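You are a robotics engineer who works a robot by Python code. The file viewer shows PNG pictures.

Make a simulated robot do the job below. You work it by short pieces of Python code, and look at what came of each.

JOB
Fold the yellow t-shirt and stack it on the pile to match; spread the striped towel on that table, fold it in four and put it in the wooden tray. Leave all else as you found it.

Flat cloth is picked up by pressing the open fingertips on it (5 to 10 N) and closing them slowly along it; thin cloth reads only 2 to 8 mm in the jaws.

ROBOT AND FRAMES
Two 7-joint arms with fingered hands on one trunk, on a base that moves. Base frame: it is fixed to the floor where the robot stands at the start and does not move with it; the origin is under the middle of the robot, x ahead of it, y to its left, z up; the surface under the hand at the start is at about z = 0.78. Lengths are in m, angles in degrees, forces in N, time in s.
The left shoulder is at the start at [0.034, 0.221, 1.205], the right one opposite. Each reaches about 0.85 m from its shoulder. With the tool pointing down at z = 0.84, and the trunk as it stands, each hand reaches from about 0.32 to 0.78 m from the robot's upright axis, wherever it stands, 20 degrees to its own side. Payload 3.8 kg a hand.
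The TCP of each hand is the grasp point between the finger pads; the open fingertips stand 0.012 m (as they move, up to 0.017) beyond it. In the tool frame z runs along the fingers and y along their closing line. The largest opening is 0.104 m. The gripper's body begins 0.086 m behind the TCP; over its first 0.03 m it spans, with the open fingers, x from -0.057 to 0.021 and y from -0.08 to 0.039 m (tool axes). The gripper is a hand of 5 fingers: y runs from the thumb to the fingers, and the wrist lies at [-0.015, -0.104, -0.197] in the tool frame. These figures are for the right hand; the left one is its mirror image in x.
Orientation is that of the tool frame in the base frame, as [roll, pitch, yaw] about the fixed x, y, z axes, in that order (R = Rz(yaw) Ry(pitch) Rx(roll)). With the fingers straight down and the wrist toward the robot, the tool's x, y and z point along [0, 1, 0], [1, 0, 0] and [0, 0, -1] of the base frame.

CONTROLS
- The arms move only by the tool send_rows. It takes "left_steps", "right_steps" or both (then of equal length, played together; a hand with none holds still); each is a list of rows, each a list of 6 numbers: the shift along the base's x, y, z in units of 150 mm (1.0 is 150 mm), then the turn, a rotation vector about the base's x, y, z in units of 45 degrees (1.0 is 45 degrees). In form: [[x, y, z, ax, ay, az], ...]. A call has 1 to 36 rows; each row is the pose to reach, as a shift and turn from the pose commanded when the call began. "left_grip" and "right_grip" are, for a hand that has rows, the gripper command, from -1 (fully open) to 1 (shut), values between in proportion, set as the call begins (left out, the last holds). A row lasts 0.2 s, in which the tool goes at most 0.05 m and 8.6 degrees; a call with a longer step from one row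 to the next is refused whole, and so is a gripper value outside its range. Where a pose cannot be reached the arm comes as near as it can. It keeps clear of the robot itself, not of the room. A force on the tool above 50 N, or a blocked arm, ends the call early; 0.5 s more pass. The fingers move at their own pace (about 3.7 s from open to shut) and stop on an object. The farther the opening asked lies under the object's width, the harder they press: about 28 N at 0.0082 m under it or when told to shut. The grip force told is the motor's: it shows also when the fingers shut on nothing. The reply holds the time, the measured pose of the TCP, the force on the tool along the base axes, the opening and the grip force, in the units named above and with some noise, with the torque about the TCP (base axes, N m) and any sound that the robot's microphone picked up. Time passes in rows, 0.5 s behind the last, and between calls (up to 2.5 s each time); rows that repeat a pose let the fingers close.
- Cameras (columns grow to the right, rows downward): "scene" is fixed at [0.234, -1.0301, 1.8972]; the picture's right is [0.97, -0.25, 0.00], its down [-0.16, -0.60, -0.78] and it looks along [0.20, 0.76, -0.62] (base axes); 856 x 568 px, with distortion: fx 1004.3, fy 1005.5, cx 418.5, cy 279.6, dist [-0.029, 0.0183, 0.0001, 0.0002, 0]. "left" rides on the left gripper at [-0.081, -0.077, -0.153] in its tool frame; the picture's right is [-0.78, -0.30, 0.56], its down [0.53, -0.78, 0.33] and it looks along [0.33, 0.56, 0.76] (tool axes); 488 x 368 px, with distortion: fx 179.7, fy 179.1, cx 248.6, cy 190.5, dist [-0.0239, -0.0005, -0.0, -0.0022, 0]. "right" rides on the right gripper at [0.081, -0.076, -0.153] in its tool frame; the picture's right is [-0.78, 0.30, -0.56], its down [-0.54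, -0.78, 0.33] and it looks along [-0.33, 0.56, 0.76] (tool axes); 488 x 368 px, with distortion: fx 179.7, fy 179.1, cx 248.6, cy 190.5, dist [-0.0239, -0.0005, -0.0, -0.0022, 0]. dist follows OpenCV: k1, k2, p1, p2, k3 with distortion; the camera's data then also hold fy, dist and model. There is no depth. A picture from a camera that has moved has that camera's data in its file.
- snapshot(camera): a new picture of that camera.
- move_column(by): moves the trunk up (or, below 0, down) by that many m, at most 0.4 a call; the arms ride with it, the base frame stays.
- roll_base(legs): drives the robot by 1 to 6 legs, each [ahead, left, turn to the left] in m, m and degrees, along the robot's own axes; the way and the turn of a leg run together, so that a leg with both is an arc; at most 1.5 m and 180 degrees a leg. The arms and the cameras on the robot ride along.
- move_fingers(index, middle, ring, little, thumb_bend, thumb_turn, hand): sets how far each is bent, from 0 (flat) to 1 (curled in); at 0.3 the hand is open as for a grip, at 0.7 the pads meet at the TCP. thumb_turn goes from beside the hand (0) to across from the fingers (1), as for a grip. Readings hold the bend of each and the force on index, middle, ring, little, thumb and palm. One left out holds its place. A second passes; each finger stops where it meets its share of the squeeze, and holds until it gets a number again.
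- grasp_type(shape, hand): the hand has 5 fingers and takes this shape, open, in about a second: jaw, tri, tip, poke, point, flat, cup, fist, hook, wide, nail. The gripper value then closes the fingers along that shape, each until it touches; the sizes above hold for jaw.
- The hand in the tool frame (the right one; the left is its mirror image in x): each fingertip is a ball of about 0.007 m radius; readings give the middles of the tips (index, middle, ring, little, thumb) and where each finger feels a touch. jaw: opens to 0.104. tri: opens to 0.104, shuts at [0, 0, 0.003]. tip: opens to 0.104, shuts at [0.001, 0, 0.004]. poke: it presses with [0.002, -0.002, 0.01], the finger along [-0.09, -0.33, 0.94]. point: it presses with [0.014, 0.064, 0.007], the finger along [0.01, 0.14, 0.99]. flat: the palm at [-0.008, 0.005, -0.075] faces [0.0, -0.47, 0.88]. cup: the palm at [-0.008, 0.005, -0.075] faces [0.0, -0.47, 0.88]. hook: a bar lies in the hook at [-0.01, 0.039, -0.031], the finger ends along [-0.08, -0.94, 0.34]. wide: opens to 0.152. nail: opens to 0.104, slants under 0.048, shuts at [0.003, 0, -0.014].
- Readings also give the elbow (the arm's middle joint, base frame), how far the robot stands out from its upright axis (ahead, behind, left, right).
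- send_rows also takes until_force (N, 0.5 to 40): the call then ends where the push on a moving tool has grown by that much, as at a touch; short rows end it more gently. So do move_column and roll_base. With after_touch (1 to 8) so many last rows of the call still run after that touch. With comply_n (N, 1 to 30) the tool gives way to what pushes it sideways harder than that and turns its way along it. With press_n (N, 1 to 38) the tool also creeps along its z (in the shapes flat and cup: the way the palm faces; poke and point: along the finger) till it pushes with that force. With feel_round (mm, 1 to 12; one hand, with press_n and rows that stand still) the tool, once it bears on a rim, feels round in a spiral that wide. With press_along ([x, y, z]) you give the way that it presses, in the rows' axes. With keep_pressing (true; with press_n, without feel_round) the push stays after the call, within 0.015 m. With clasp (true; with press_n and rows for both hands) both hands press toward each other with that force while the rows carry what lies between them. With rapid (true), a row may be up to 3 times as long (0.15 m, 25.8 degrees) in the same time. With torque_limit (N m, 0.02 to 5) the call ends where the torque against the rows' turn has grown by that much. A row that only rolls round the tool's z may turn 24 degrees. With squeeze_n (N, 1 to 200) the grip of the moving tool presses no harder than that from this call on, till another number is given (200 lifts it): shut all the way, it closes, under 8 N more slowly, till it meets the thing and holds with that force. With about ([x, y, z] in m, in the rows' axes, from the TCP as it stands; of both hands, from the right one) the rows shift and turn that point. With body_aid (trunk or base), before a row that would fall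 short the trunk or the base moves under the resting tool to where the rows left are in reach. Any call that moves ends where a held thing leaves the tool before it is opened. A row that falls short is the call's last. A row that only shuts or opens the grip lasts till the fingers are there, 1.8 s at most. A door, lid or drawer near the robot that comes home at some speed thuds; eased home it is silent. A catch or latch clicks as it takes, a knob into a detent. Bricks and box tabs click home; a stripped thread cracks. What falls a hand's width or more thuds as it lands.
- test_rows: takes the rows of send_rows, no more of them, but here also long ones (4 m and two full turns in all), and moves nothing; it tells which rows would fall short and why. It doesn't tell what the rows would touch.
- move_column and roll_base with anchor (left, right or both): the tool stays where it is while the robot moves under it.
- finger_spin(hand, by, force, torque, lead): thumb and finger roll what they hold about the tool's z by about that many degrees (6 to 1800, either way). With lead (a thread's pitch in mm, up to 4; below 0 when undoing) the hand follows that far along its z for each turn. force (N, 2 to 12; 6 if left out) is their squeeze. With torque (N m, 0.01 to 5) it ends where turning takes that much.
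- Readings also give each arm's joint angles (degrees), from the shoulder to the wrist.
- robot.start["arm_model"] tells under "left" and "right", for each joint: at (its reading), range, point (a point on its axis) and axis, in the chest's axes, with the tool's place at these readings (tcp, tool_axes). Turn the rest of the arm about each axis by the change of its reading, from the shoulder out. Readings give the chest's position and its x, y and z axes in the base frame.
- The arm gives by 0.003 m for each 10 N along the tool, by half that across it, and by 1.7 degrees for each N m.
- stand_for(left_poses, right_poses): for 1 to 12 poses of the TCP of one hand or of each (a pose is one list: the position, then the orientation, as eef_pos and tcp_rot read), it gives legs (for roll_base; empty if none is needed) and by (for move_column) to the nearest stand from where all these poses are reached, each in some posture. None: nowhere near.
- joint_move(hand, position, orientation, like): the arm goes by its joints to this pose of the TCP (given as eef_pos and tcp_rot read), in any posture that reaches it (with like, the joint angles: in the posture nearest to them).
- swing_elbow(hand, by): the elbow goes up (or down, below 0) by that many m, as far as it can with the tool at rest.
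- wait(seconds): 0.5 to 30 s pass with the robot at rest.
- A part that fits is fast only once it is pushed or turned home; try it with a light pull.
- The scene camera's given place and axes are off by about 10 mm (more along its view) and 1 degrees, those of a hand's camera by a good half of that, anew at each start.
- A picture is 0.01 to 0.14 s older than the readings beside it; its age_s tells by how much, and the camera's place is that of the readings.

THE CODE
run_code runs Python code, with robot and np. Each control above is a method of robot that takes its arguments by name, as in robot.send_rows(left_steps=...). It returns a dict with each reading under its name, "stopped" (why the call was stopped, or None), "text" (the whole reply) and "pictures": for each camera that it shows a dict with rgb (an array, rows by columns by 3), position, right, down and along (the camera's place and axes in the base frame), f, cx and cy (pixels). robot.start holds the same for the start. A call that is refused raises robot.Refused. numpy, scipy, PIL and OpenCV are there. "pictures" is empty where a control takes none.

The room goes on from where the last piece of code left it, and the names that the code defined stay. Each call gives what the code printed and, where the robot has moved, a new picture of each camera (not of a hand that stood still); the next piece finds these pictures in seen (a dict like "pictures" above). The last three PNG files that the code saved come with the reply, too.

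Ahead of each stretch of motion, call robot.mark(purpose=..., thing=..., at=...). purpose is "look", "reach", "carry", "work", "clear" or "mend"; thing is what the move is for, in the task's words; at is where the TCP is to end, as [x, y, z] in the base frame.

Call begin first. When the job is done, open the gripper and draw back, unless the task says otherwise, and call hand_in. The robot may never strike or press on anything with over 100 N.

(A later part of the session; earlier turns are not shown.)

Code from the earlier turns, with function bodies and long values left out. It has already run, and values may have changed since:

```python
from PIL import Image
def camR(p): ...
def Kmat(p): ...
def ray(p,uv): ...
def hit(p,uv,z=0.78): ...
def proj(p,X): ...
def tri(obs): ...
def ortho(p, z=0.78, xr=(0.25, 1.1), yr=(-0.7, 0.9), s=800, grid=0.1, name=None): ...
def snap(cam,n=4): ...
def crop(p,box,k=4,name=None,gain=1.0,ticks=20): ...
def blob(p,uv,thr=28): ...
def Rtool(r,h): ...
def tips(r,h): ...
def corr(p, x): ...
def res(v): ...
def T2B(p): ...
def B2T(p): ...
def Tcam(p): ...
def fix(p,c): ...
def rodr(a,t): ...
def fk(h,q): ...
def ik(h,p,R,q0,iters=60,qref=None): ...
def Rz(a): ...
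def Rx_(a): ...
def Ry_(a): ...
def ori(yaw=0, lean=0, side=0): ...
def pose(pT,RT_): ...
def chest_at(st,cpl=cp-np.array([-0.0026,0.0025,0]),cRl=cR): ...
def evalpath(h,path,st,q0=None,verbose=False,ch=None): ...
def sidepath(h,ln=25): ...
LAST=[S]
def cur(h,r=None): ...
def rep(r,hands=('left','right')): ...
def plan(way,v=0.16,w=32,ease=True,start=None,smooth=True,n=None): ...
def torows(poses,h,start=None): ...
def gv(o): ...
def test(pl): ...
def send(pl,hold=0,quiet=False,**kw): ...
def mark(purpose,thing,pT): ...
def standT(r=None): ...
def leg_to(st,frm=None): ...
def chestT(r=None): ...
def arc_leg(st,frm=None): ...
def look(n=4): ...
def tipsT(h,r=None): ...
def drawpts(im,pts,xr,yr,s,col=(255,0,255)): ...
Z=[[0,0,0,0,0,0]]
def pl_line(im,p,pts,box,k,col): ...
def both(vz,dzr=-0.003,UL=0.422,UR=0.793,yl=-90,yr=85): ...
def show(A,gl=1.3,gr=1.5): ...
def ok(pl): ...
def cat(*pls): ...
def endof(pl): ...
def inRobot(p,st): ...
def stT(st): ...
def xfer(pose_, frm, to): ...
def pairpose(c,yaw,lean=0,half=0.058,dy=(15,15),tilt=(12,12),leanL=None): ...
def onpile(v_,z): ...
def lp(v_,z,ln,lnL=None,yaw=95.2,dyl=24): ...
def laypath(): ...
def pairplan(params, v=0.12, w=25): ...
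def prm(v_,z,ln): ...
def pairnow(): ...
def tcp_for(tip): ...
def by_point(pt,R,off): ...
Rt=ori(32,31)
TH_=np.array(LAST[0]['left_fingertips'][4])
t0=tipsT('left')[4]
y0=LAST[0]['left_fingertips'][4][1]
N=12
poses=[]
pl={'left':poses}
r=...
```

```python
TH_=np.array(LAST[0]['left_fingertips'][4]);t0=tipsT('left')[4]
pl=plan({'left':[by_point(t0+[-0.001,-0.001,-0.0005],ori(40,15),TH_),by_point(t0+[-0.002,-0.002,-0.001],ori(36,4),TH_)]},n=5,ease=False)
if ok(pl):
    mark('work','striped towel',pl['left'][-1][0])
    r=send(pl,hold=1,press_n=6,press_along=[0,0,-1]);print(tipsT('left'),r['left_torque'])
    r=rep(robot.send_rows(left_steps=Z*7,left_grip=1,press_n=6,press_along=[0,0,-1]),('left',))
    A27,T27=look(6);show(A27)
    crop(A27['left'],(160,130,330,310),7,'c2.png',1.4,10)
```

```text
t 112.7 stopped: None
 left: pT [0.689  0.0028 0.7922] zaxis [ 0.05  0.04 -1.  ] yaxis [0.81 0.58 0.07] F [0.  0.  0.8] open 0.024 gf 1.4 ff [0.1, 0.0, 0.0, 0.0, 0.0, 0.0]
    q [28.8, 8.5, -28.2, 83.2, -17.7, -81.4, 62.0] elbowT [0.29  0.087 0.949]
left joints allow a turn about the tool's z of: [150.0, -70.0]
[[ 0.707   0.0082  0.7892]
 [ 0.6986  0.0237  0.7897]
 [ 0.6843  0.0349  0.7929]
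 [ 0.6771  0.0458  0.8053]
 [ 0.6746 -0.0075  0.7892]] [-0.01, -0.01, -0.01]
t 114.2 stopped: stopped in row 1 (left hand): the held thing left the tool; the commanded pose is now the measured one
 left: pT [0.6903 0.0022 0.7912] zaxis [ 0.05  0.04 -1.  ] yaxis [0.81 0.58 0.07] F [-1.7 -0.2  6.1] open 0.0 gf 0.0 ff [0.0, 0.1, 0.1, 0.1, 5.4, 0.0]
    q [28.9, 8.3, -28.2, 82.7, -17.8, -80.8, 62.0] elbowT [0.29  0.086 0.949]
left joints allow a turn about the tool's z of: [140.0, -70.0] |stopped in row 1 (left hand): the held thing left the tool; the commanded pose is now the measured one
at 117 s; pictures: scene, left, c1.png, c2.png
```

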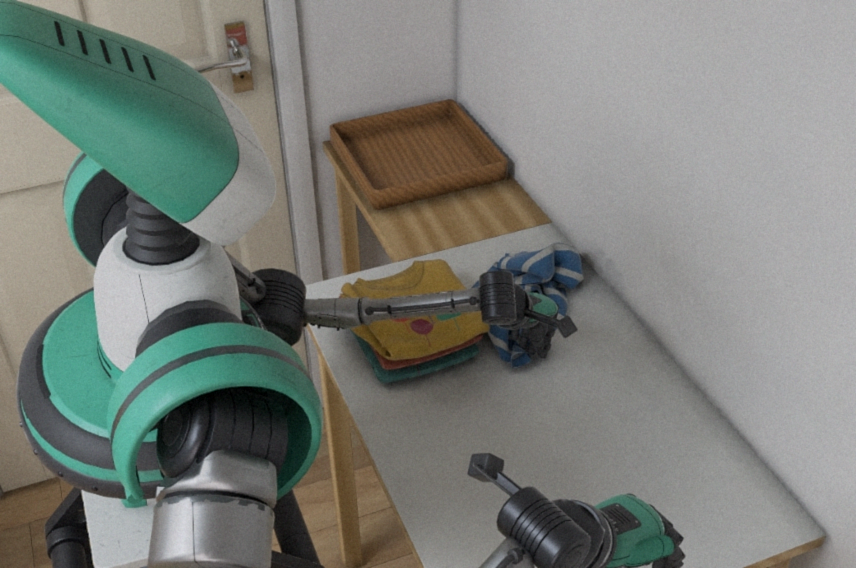

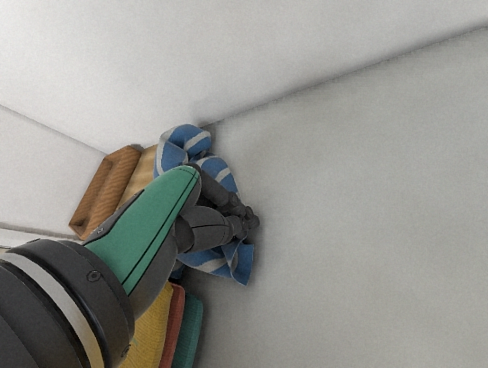

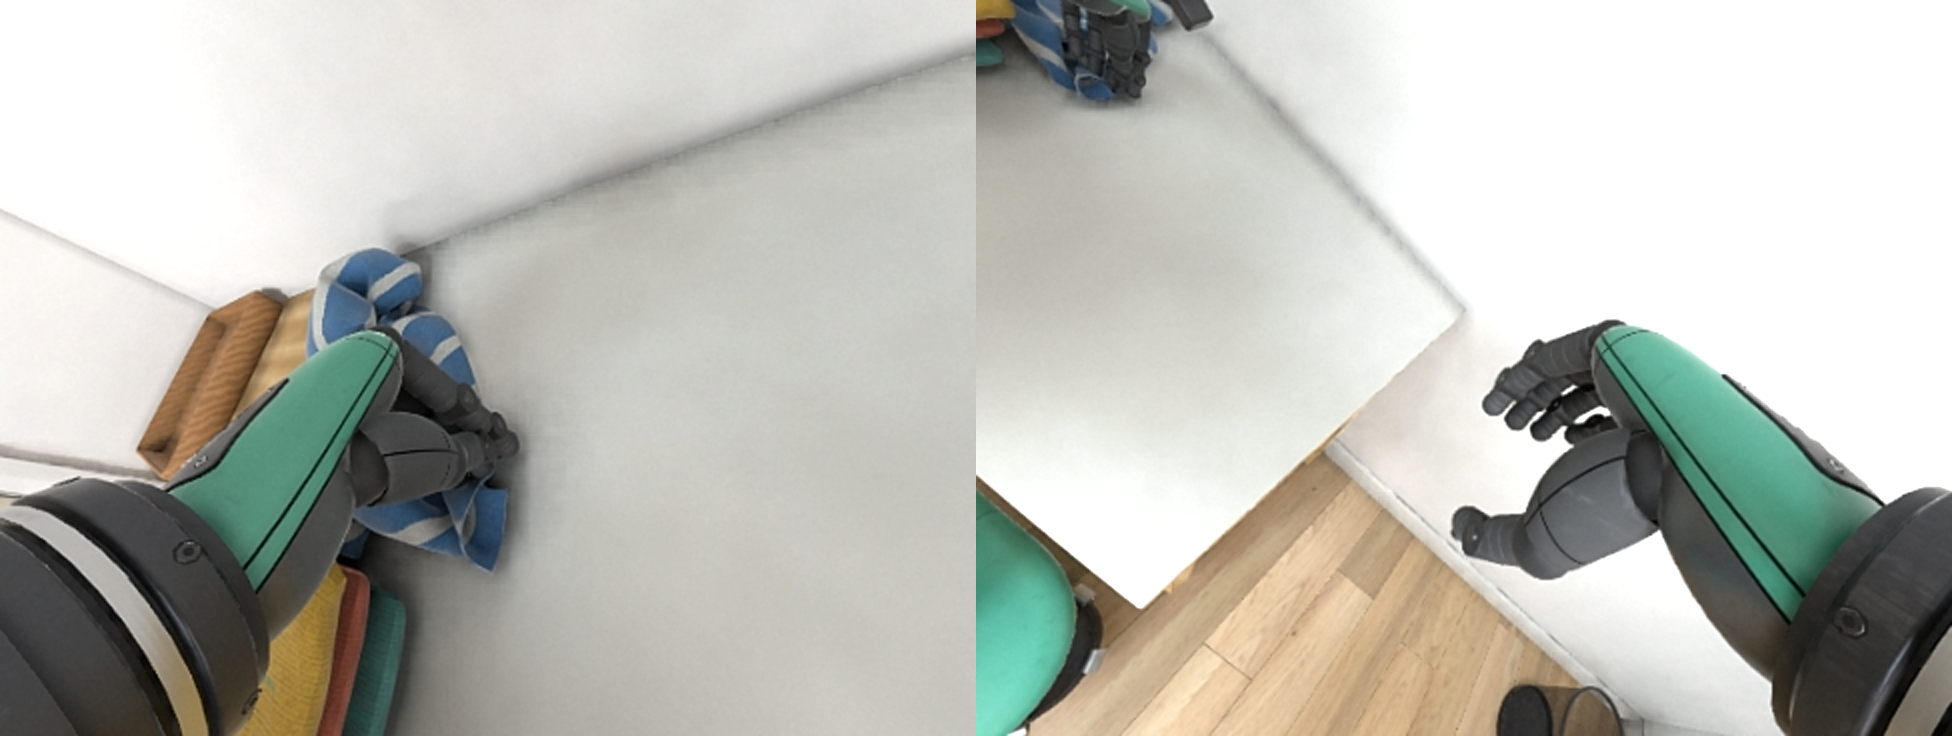

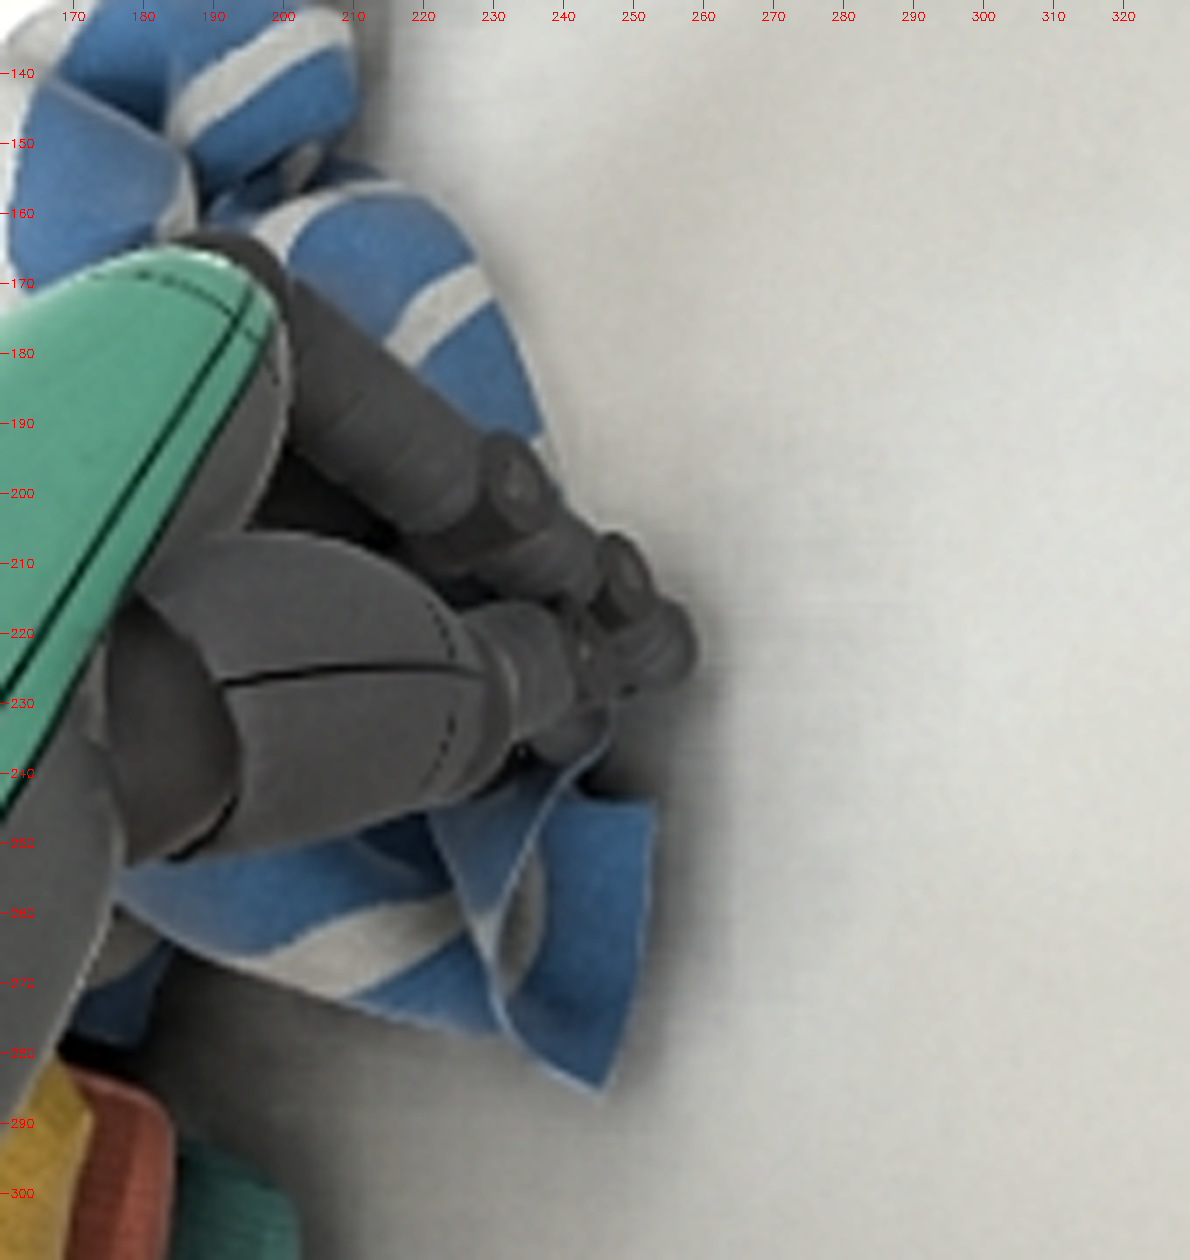

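```python
print(r['text'])
print(tipsT('left'))
crop(A27['scene'],(440,220,640,400),6,'c1.png',1.5,10)
crop(A27['right'],(0,0,130,80),10,'c2.png',1.6,10)
```

```text
time_s: 114.2
left_eef_pos: [0.6843, 0.0911, 0.7912]
left_tcp_rot: [176.1, -0.2, 132.8]
left_contact_force: [-1.7, -0.4, 6.1]
left_torque: [-0.04, -0.03, -0.04]
left_opening: 0.0
left_grip_force: 0.0
left_shape: jaw
left_bend: [0.69, 0.7, 0.71, 0.71, 0.7, 1.0]
left_finger forces: [0.0, 0.1, 0.1, 0.1, 5.4, 0.0]
left_fingertips: [[-0.0055, 0.0079, 0.0038], [0.0113, 0.0054, 0.0043], [0.0278, 0.0019, 0.0004], [0.0422, 0.0039, -0.0122], [0.0009, -0.005, 0.0024]]
left_touch: [-, -, -, -, [-0.0028, -0.0082, 0.0122]]
left_joint angles: [28.9, 8.3, -28.2, 82.7, -17.8, -80.8, 62.0]
left_elbow: [0.2768, 0.123, 0.949]
right_eef_pos: [0.5623, -0.4642, 1.0099]
right_tcp_rot: [172.1, 0.0, 113.4]
right_contact_force: [-0.3, 0.0, 0.1]
right_torque: [0.02, -0.05, 0.0]
right_opening: 0.0502
right_grip_force: 0.2
right_shape: jaw
right_bend: [0.51, 0.51, 0.51, 0.51, 0.5, 1.0]
right_finger forces: [0.0, 0.1, 0.0, 0.1, 0.0, 0.0]
right_fingertips: [[0.0059, 0.0314, 0.0041], [-0.0107, 0.0323, 0.0035], [-0.0267, 0.0333, -0.0005], [-0.0426, 0.0346, -0.0121], [-0.0006, -0.0329, 0.0025]]
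right_joint angles: [-35.6, 57.0, 50.7, 132.9, 74.6, -65.2, 0.2]
right_elbow: [0.1528, -0.6272, 1.086]
left joints allow a turn about the tool's z of: [140.0, -70.0]
trunk travel left (down, up): [-0.279, 0.177]
robot x, y, heading: [0.1294, -0.1465, 7.3]
stands out: [0.62, 0.36, 0.32, 0.55]
chest position: [0.1272, -0.1481, 1.2073]
chest axes: [[0.9883, 0.1273, -0.0838], [-0.1278, 0.9918, 0.0], [0.0831, 0.0107, 0.9965]]
stopped in row 1 (left hand): the held thing left the tool; the commanded pose is now the measured one
[[0.7001 0.0024 0.7879]
 [0.6884 0.0147 0.7873]
 [0.6758 0.026  0.791 ]
 [0.6684 0.0383 0.8038]
 [0.6859 0.0002 0.7885]]
at 117 s; pictures: c1.png, c2.png
```

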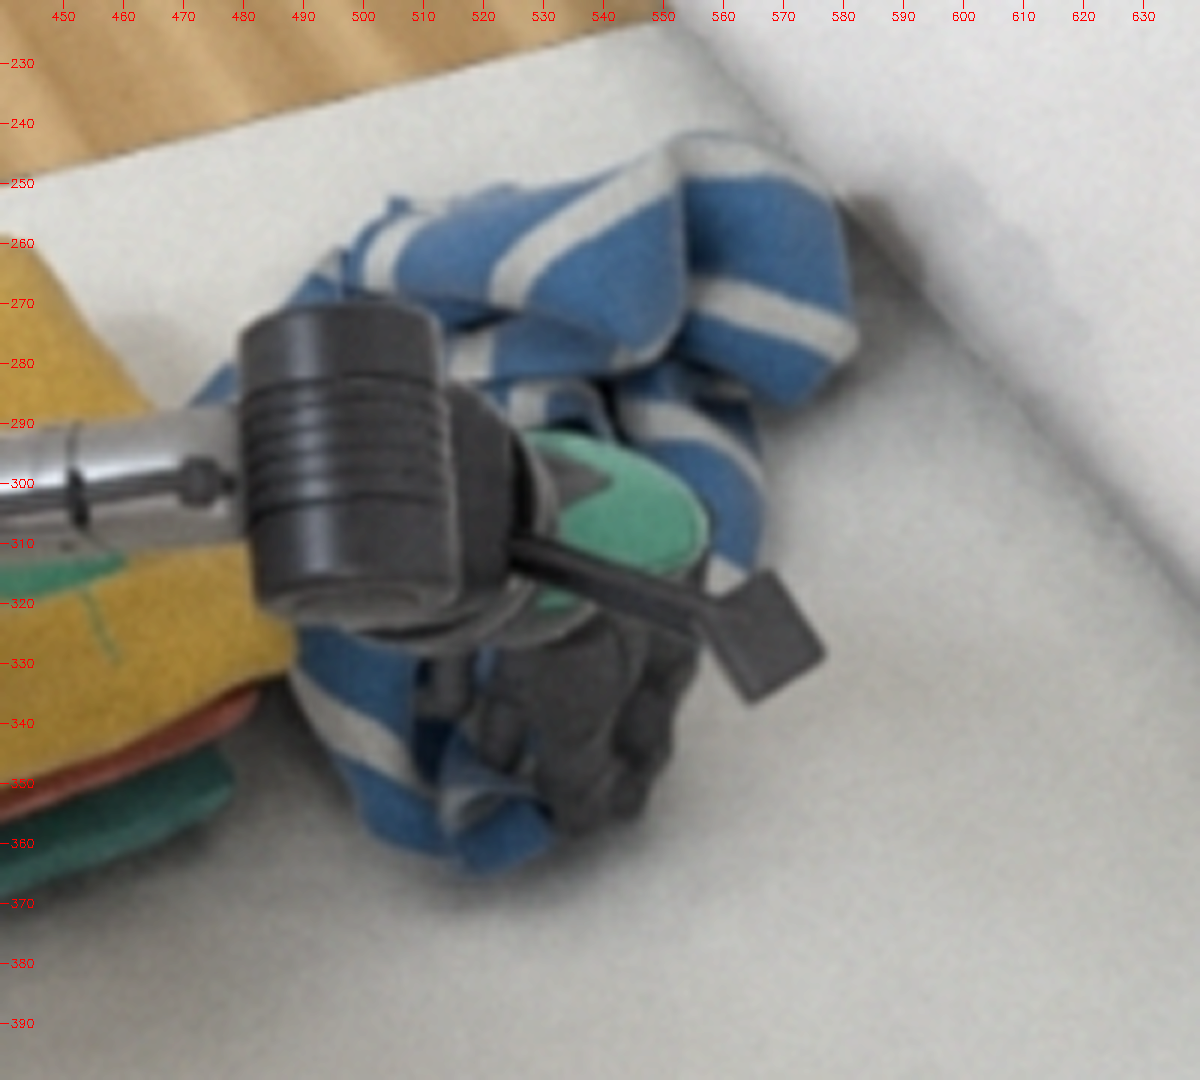

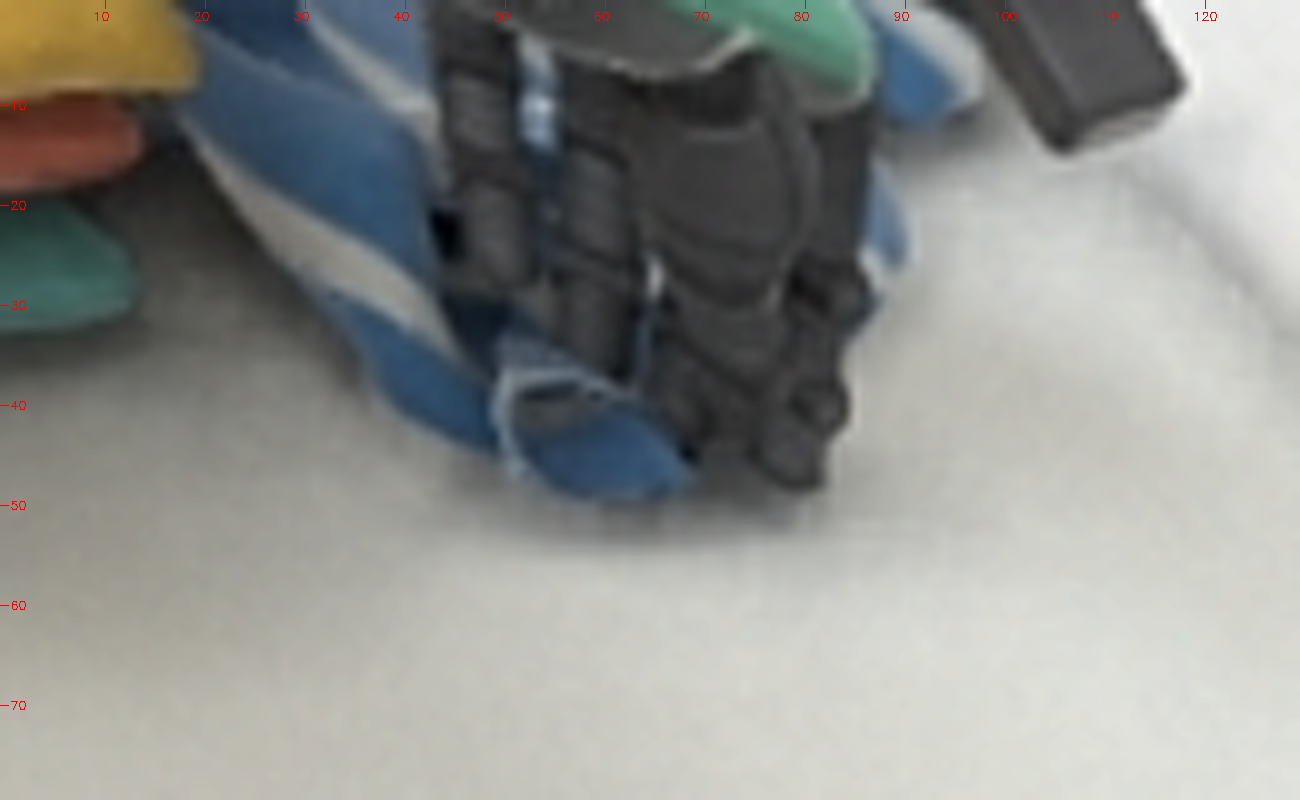

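```python
for nm,ob in [('tip',[(T27['left'],(245,286.5)),(T27['scene'],(517,365.5)),(T27['right'],(56,49.5))]),
              ('hump end',[(T27['left'],(253,244)),(T27['scene'],(531.5,359)),(T27['right'],(69,47))]),
              ('wall top',[(T27['left'],(229.5,262)),(T27['scene'],(513.5,353)),(T27['right'],(50,37.5))]),
              ('left low',[(T27['left'],(213,272)),(T27['scene'],(500,357)),(T27['right'],(37,38))])]: print(nm,tri(ob))
rr=robot.snapshot(camera='left');print(rr['text'][:900])
```

```text
tip (array([ 0.6407, -0.0233,  0.798 ]), array([0.0053, 0.0017, 0.0051]))
hump end (array([ 0.6751, -0.0109,  0.7895]), array([0.0013, 0.0005, 0.0018]))
wall top (array([0.6525, 0.0089, 0.7945]), array([0.0009, 0.0004, 0.001 ]))
left low (array([0.6369, 0.0281, 0.7823]), array([0.0093, 0.0057, 0.004 ]))
taken
at 119 s; pictures: none, as the robot has not moved
```

```python
p0,R_=cur('left')
pl=plan({'left':[(p0+[0.003,-0.002,0.03],R_),((0.675,-0.004,0.842),ori(20,2)),((0.658,-0.006,0.833),ori(5,0))]},v=0.07,w=24)
print(len(pl['left']))
if ok(pl):
    mark('mend','striped towel',pl['left'][-1][0])
    r=send(pl,left_grip=gv(0.055));print(tipsT('left'))
    A28,T28=look(6);show(A28)
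    crop(A28['left'],(160,130,330,310),7,'c2.png',1.4,10)
    crop(A28['scene'],(440,220,640,400),6,'c3.png',1.5,10)
```

```text
11
t 123.3 stopped: None
 left: pT [ 0.6581 -0.0058  0.8303] zaxis [ 0.01  0.   -1.  ] yaxis [1.   0.09 0.01] F [-0.5 -0.   0. ] open 0.054 gf 0.1 ff [0.0, 0.0, 0.0, 0.0, 0.1, 0.1]
    q [26.4, 23.5, -29.9, 99.9, 9.3, -76.3, 37.1] elbowT [0.272 0.16  0.96 ]
left joints allow a turn about the tool's z of: [140.0, -130.0]
[[ 0.6923 -0.0087  0.8263]
 [ 0.6923  0.0082  0.8266]
 [ 0.6911  0.0245  0.8305]
 [ 0.6913  0.0398  0.8437]
 [ 0.6225 -0.0088  0.8267]]
at 123 s; pictures: scene, left, c1.png, c2.png, c3.png
```

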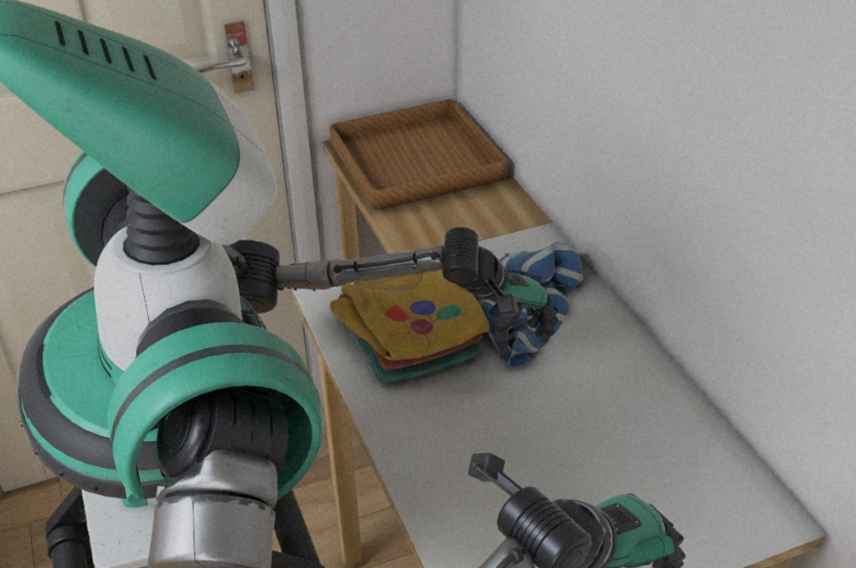

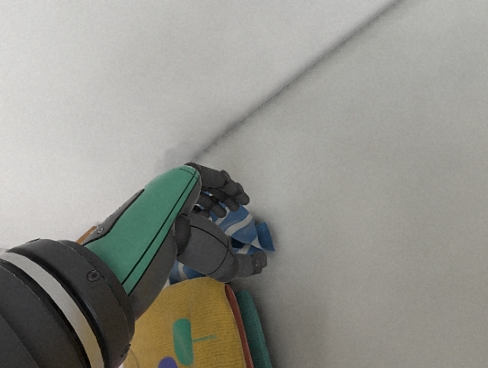

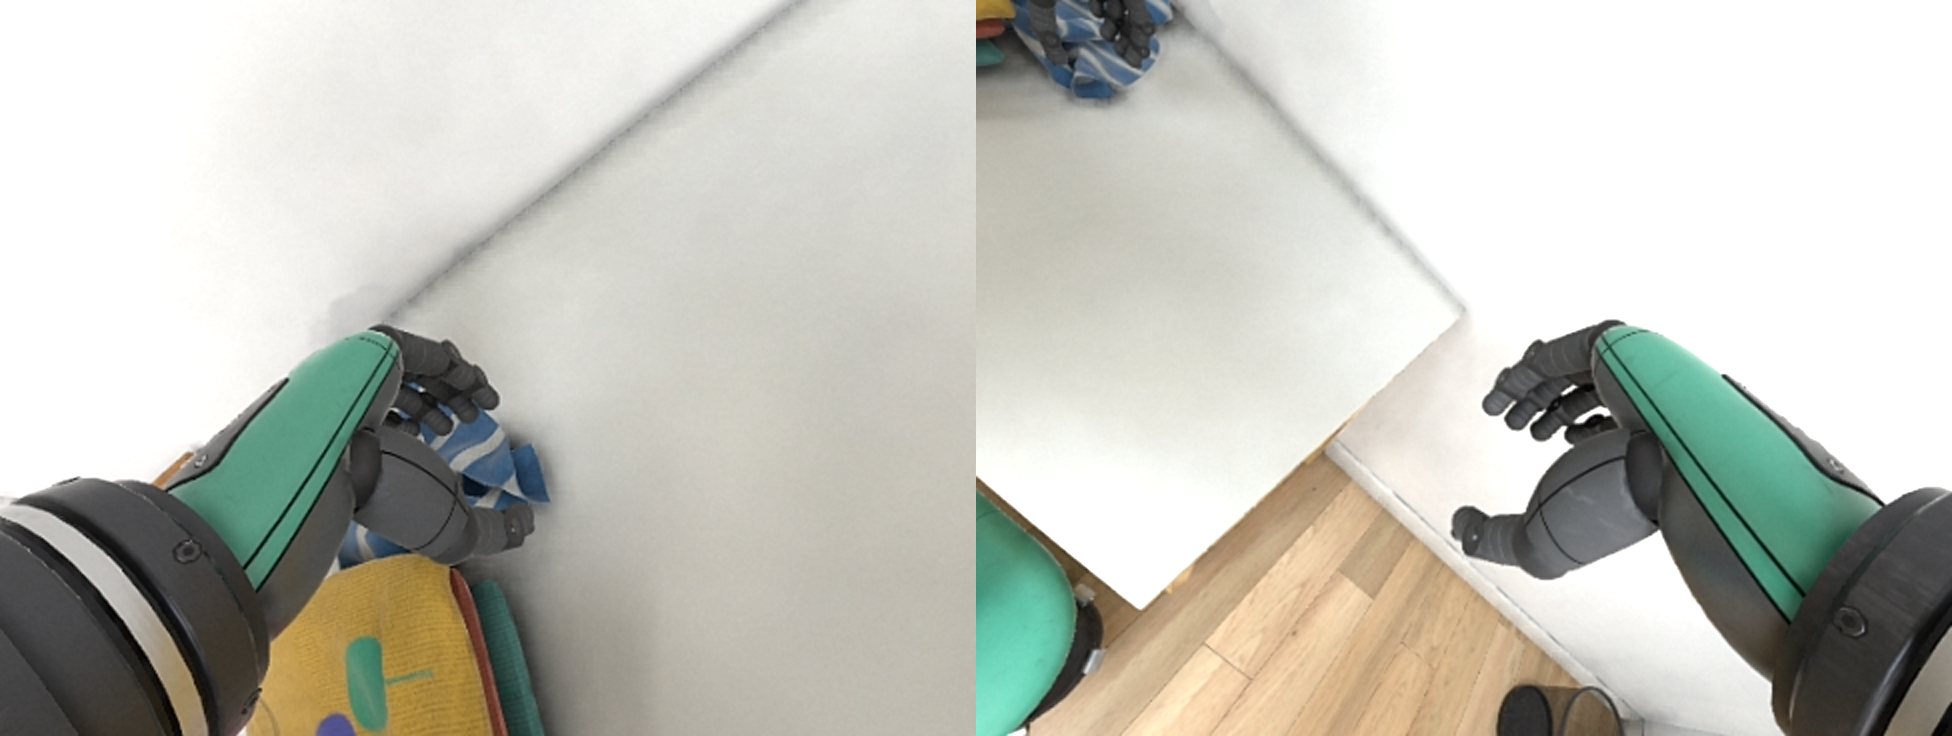

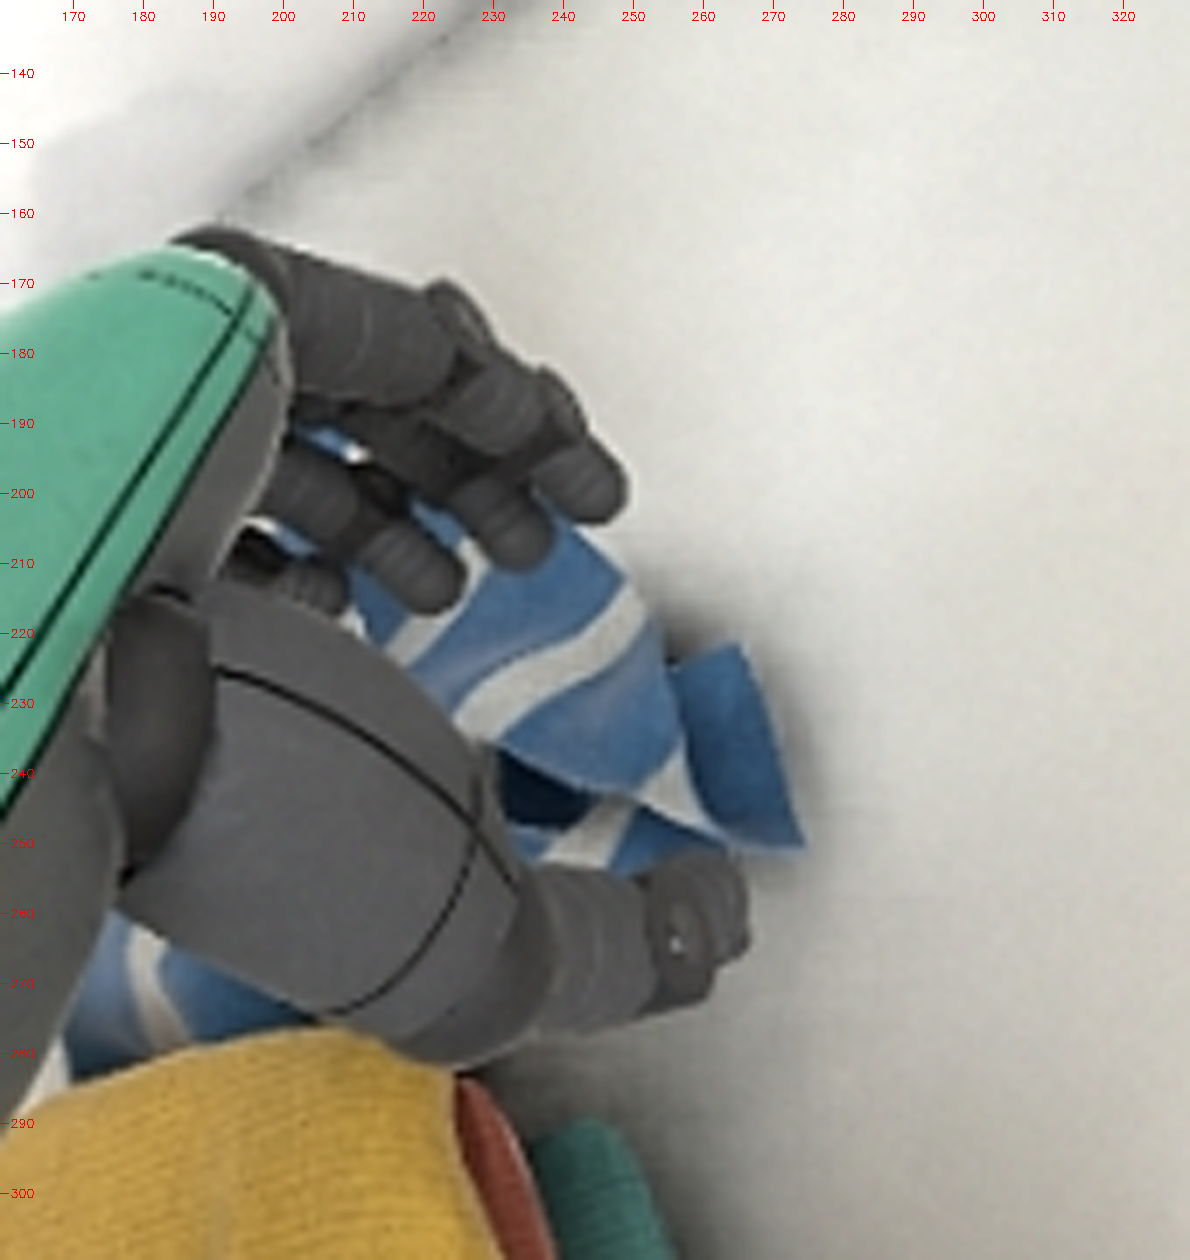

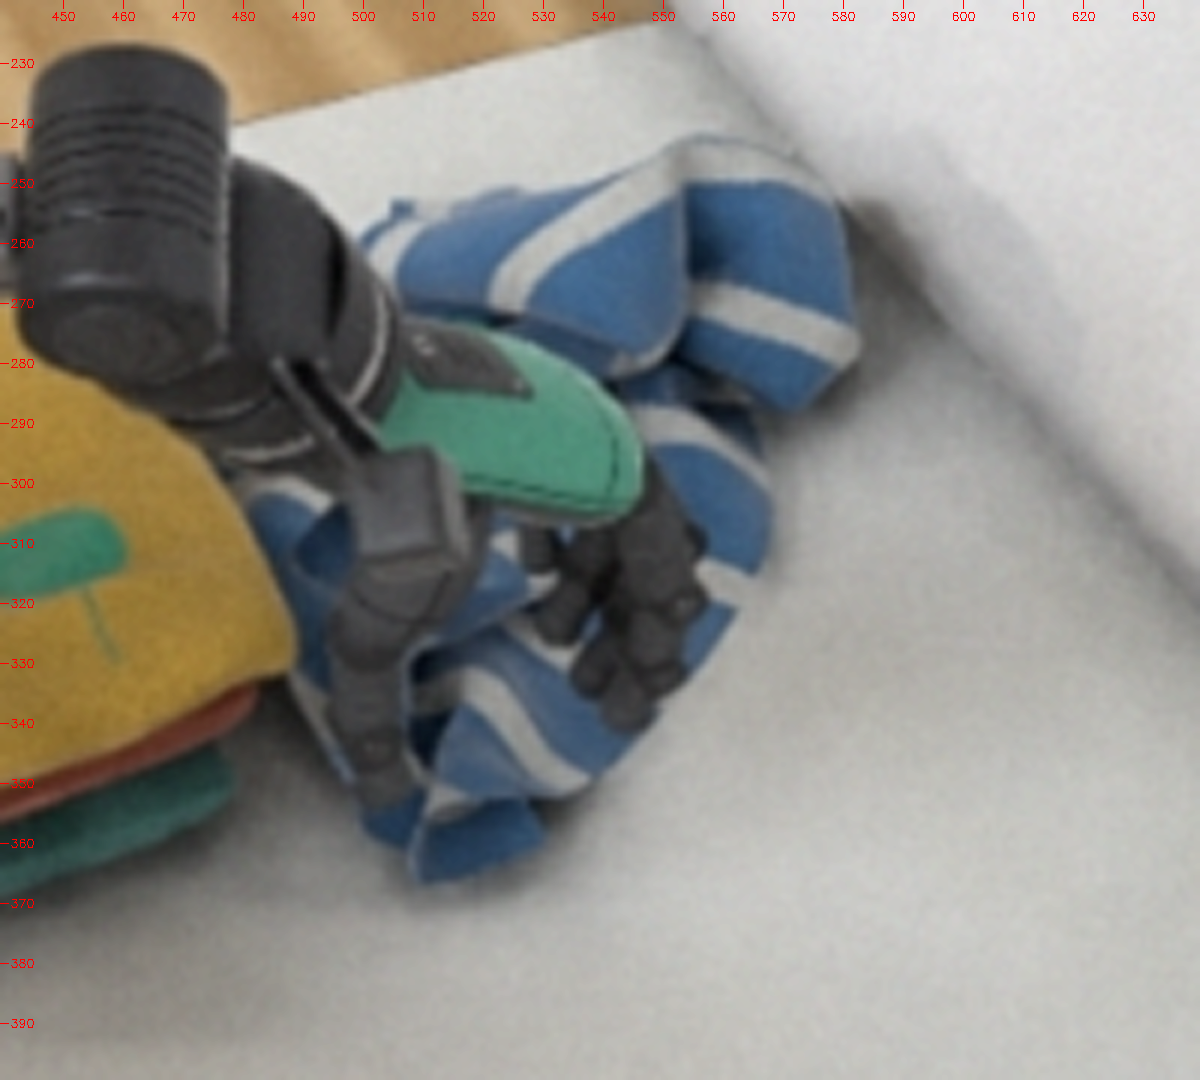

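```python
crop(A28['right'],(10,0,110,70),12,'c1.png',1.6,10)
for nm,ob in [('tip',[(T28['left'],(274.5,250.7)),(T28['scene'],(509,366.5))]),
              ('hump end',[(T28['left'],(265,221.5)),(T28['scene'],(530.5,359))]),
              ('stripe top',[(T28['left'],(257,238)),(T28['scene'],(517,354))]),
              ('stripe2 edge',[(T28['left'],(251,215)),(T28['scene'],(535,351))]),
              ('ridge',[(T28['left'],(226,233)),(T28['scene'],(519,332))])]: print(nm,tri(ob))
print(hit(T28['scene'],[(500,357),(509,361)],0.78))
xr,yr,s=(0.58,0.76),(-0.07,0.11),4000
ims=[drawpts(ortho(T28[c],z=0.788,xr=xr,yr=yr,s=s,grid=0.02),tipsT('left'),xr,yr,s) for c in ('left','scene')]
Image.fromarray(np.hstack(ims)).save('c2.png')
```

```text
tip (array([ 0.6349, -0.0089,  0.7866]), array([0.0009, 0.0009]))
hump end (array([ 0.6728, -0.0085,  0.788 ]), array([0.0013, 0.0013]))
stripe top (array([0.6552, 0.0052, 0.7941]), array([0.0012, 0.0012]))
stripe2 edge (array([0.6931, 0.0129, 0.7803]), array([0.0004, 0.0004]))
ridge (array([0.6792, 0.0482, 0.7973]), array([0.0017, 0.0017]))
[[0.6351 0.0226 0.78  ]
 [0.6445 0.0084 0.78  ]]
at 123 s; pictures: c1.png, c2.png
```

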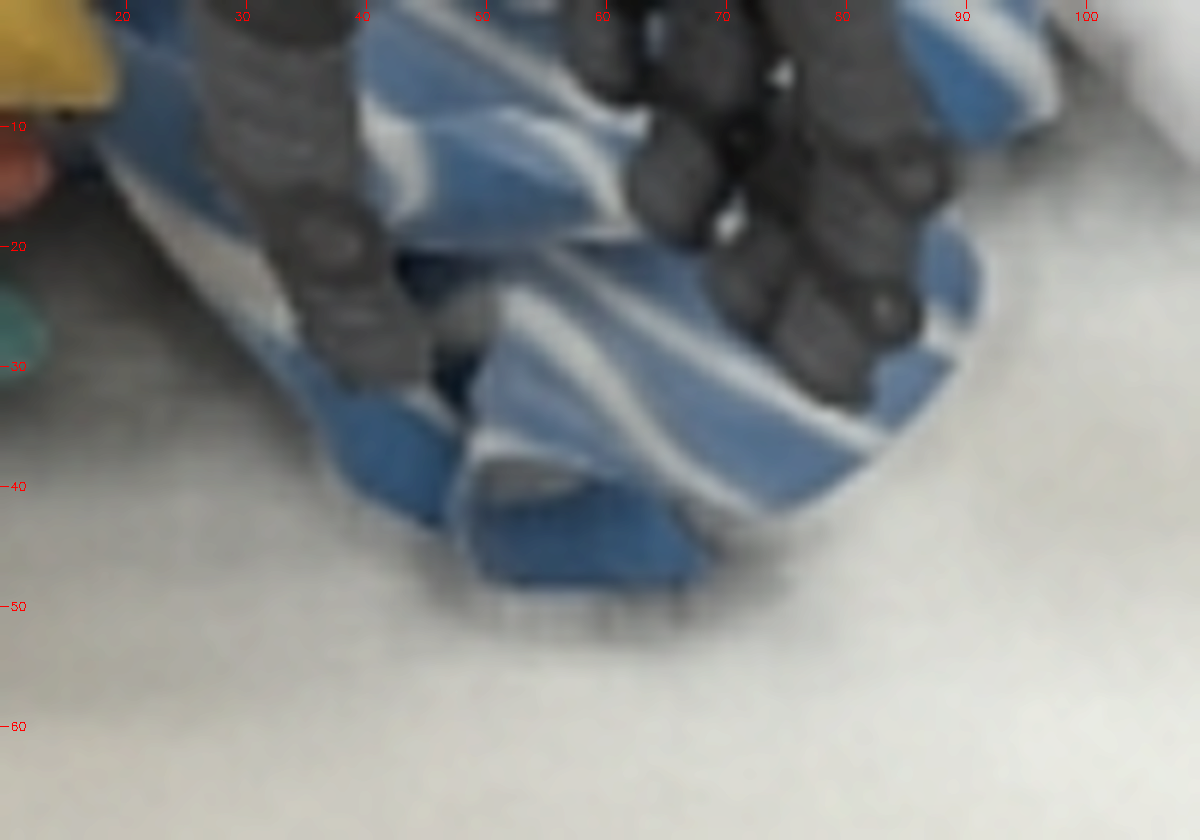

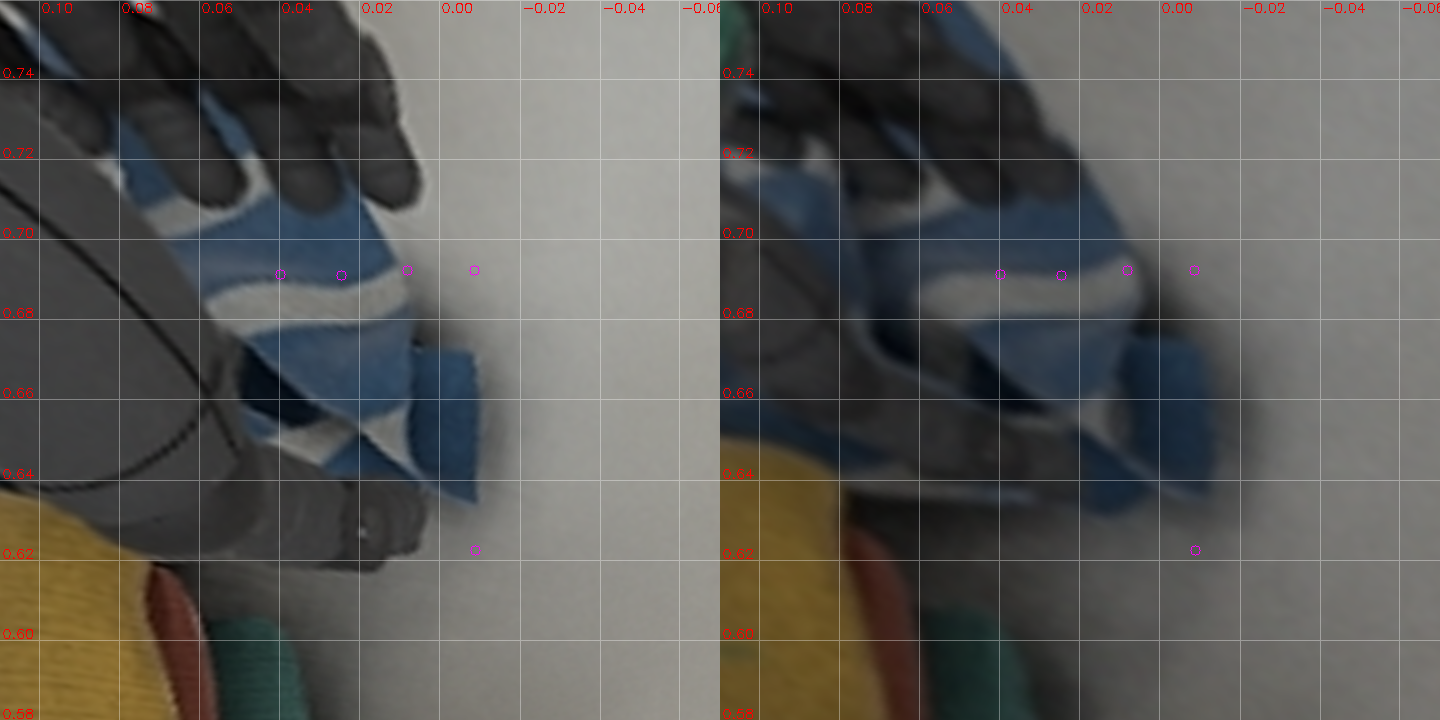

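```python
pl=plan({'left':[((0.657,0.008,0.797),ori(3,0))]},n=4)
mark('reach','striped towel',(0.657,0.008,0.79))
r=send(pl,hold=3,press_n=6,press_along=[0,0,-1],left_grip=gv(0.048));print(tipsT('left'),r['left_torque'])
if r['left_contact_force'][2]>3:
    mark('work','striped towel',cur('left')[0])
    r=rep(robot.send_rows(left_steps=Z*10,left_grip=1,press_n=6,press_along=[0,0,-1]),('left',));print(r['left_fingertips'])
A29,T29=look(6);show(A29)
crop(A29['left'],(160,130,330,310),7,'c2.png',1.4,10)
```

```text
t 124.9 stopped: None
 left: pT [0.6578 0.0073 0.7898] zaxis [ 0. -0. -1.] yaxis [1.   0.05 0.  ] F [-0.9 -0.8  7.1] open 0.048 gf 0.2 ff [1.6, 0.1, 0.1, 0.0, 1.2, 0.0]
    q [23.9, 24.7, -29.6, 95.4, 10.6, -68.5, 34.9] elbowT [0.261 0.167 0.956]
left joints allow a turn about the tool's z of: [120.0, -120.0]
[[0.6889 0.0032 0.7859]
 [0.6869 0.0209 0.7874]
 [0.6882 0.0367 0.7902]
 [0.6899 0.0518 0.8022]
 [0.626  0.0058 0.7867]] [0.04, -0.19, -0.02]
t 129.6 stopped: None
 left: pT [0.6574 0.0081 0.7904] zaxis [-0. -0. -1.] yaxis [ 1.    0.05 -0.  ] F [-1.  -0.7  7. ] open 0.0 gf 27.5 ff [0.1, 0.0, 0.0, 0.1, 2.8, 0.0]
    q [23.9, 24.8, -29.5, 95.5, 10.8, -68.8, 34.7] elbowT [0.261 0.167 0.957]
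left joints allow a turn about the tool's z of: [120.0, -120.0]
[[-0.0057, 0.002, 0.0034], [0.0118, 0.0012, 0.0038], [0.0289, 0.0005, 0.0004], [0.0436, 0.0018, -0.0123], [0.0002, -0.0078, 0.0045]]
at 130 s; pictures: scene, left, c1.png, c2.png
```

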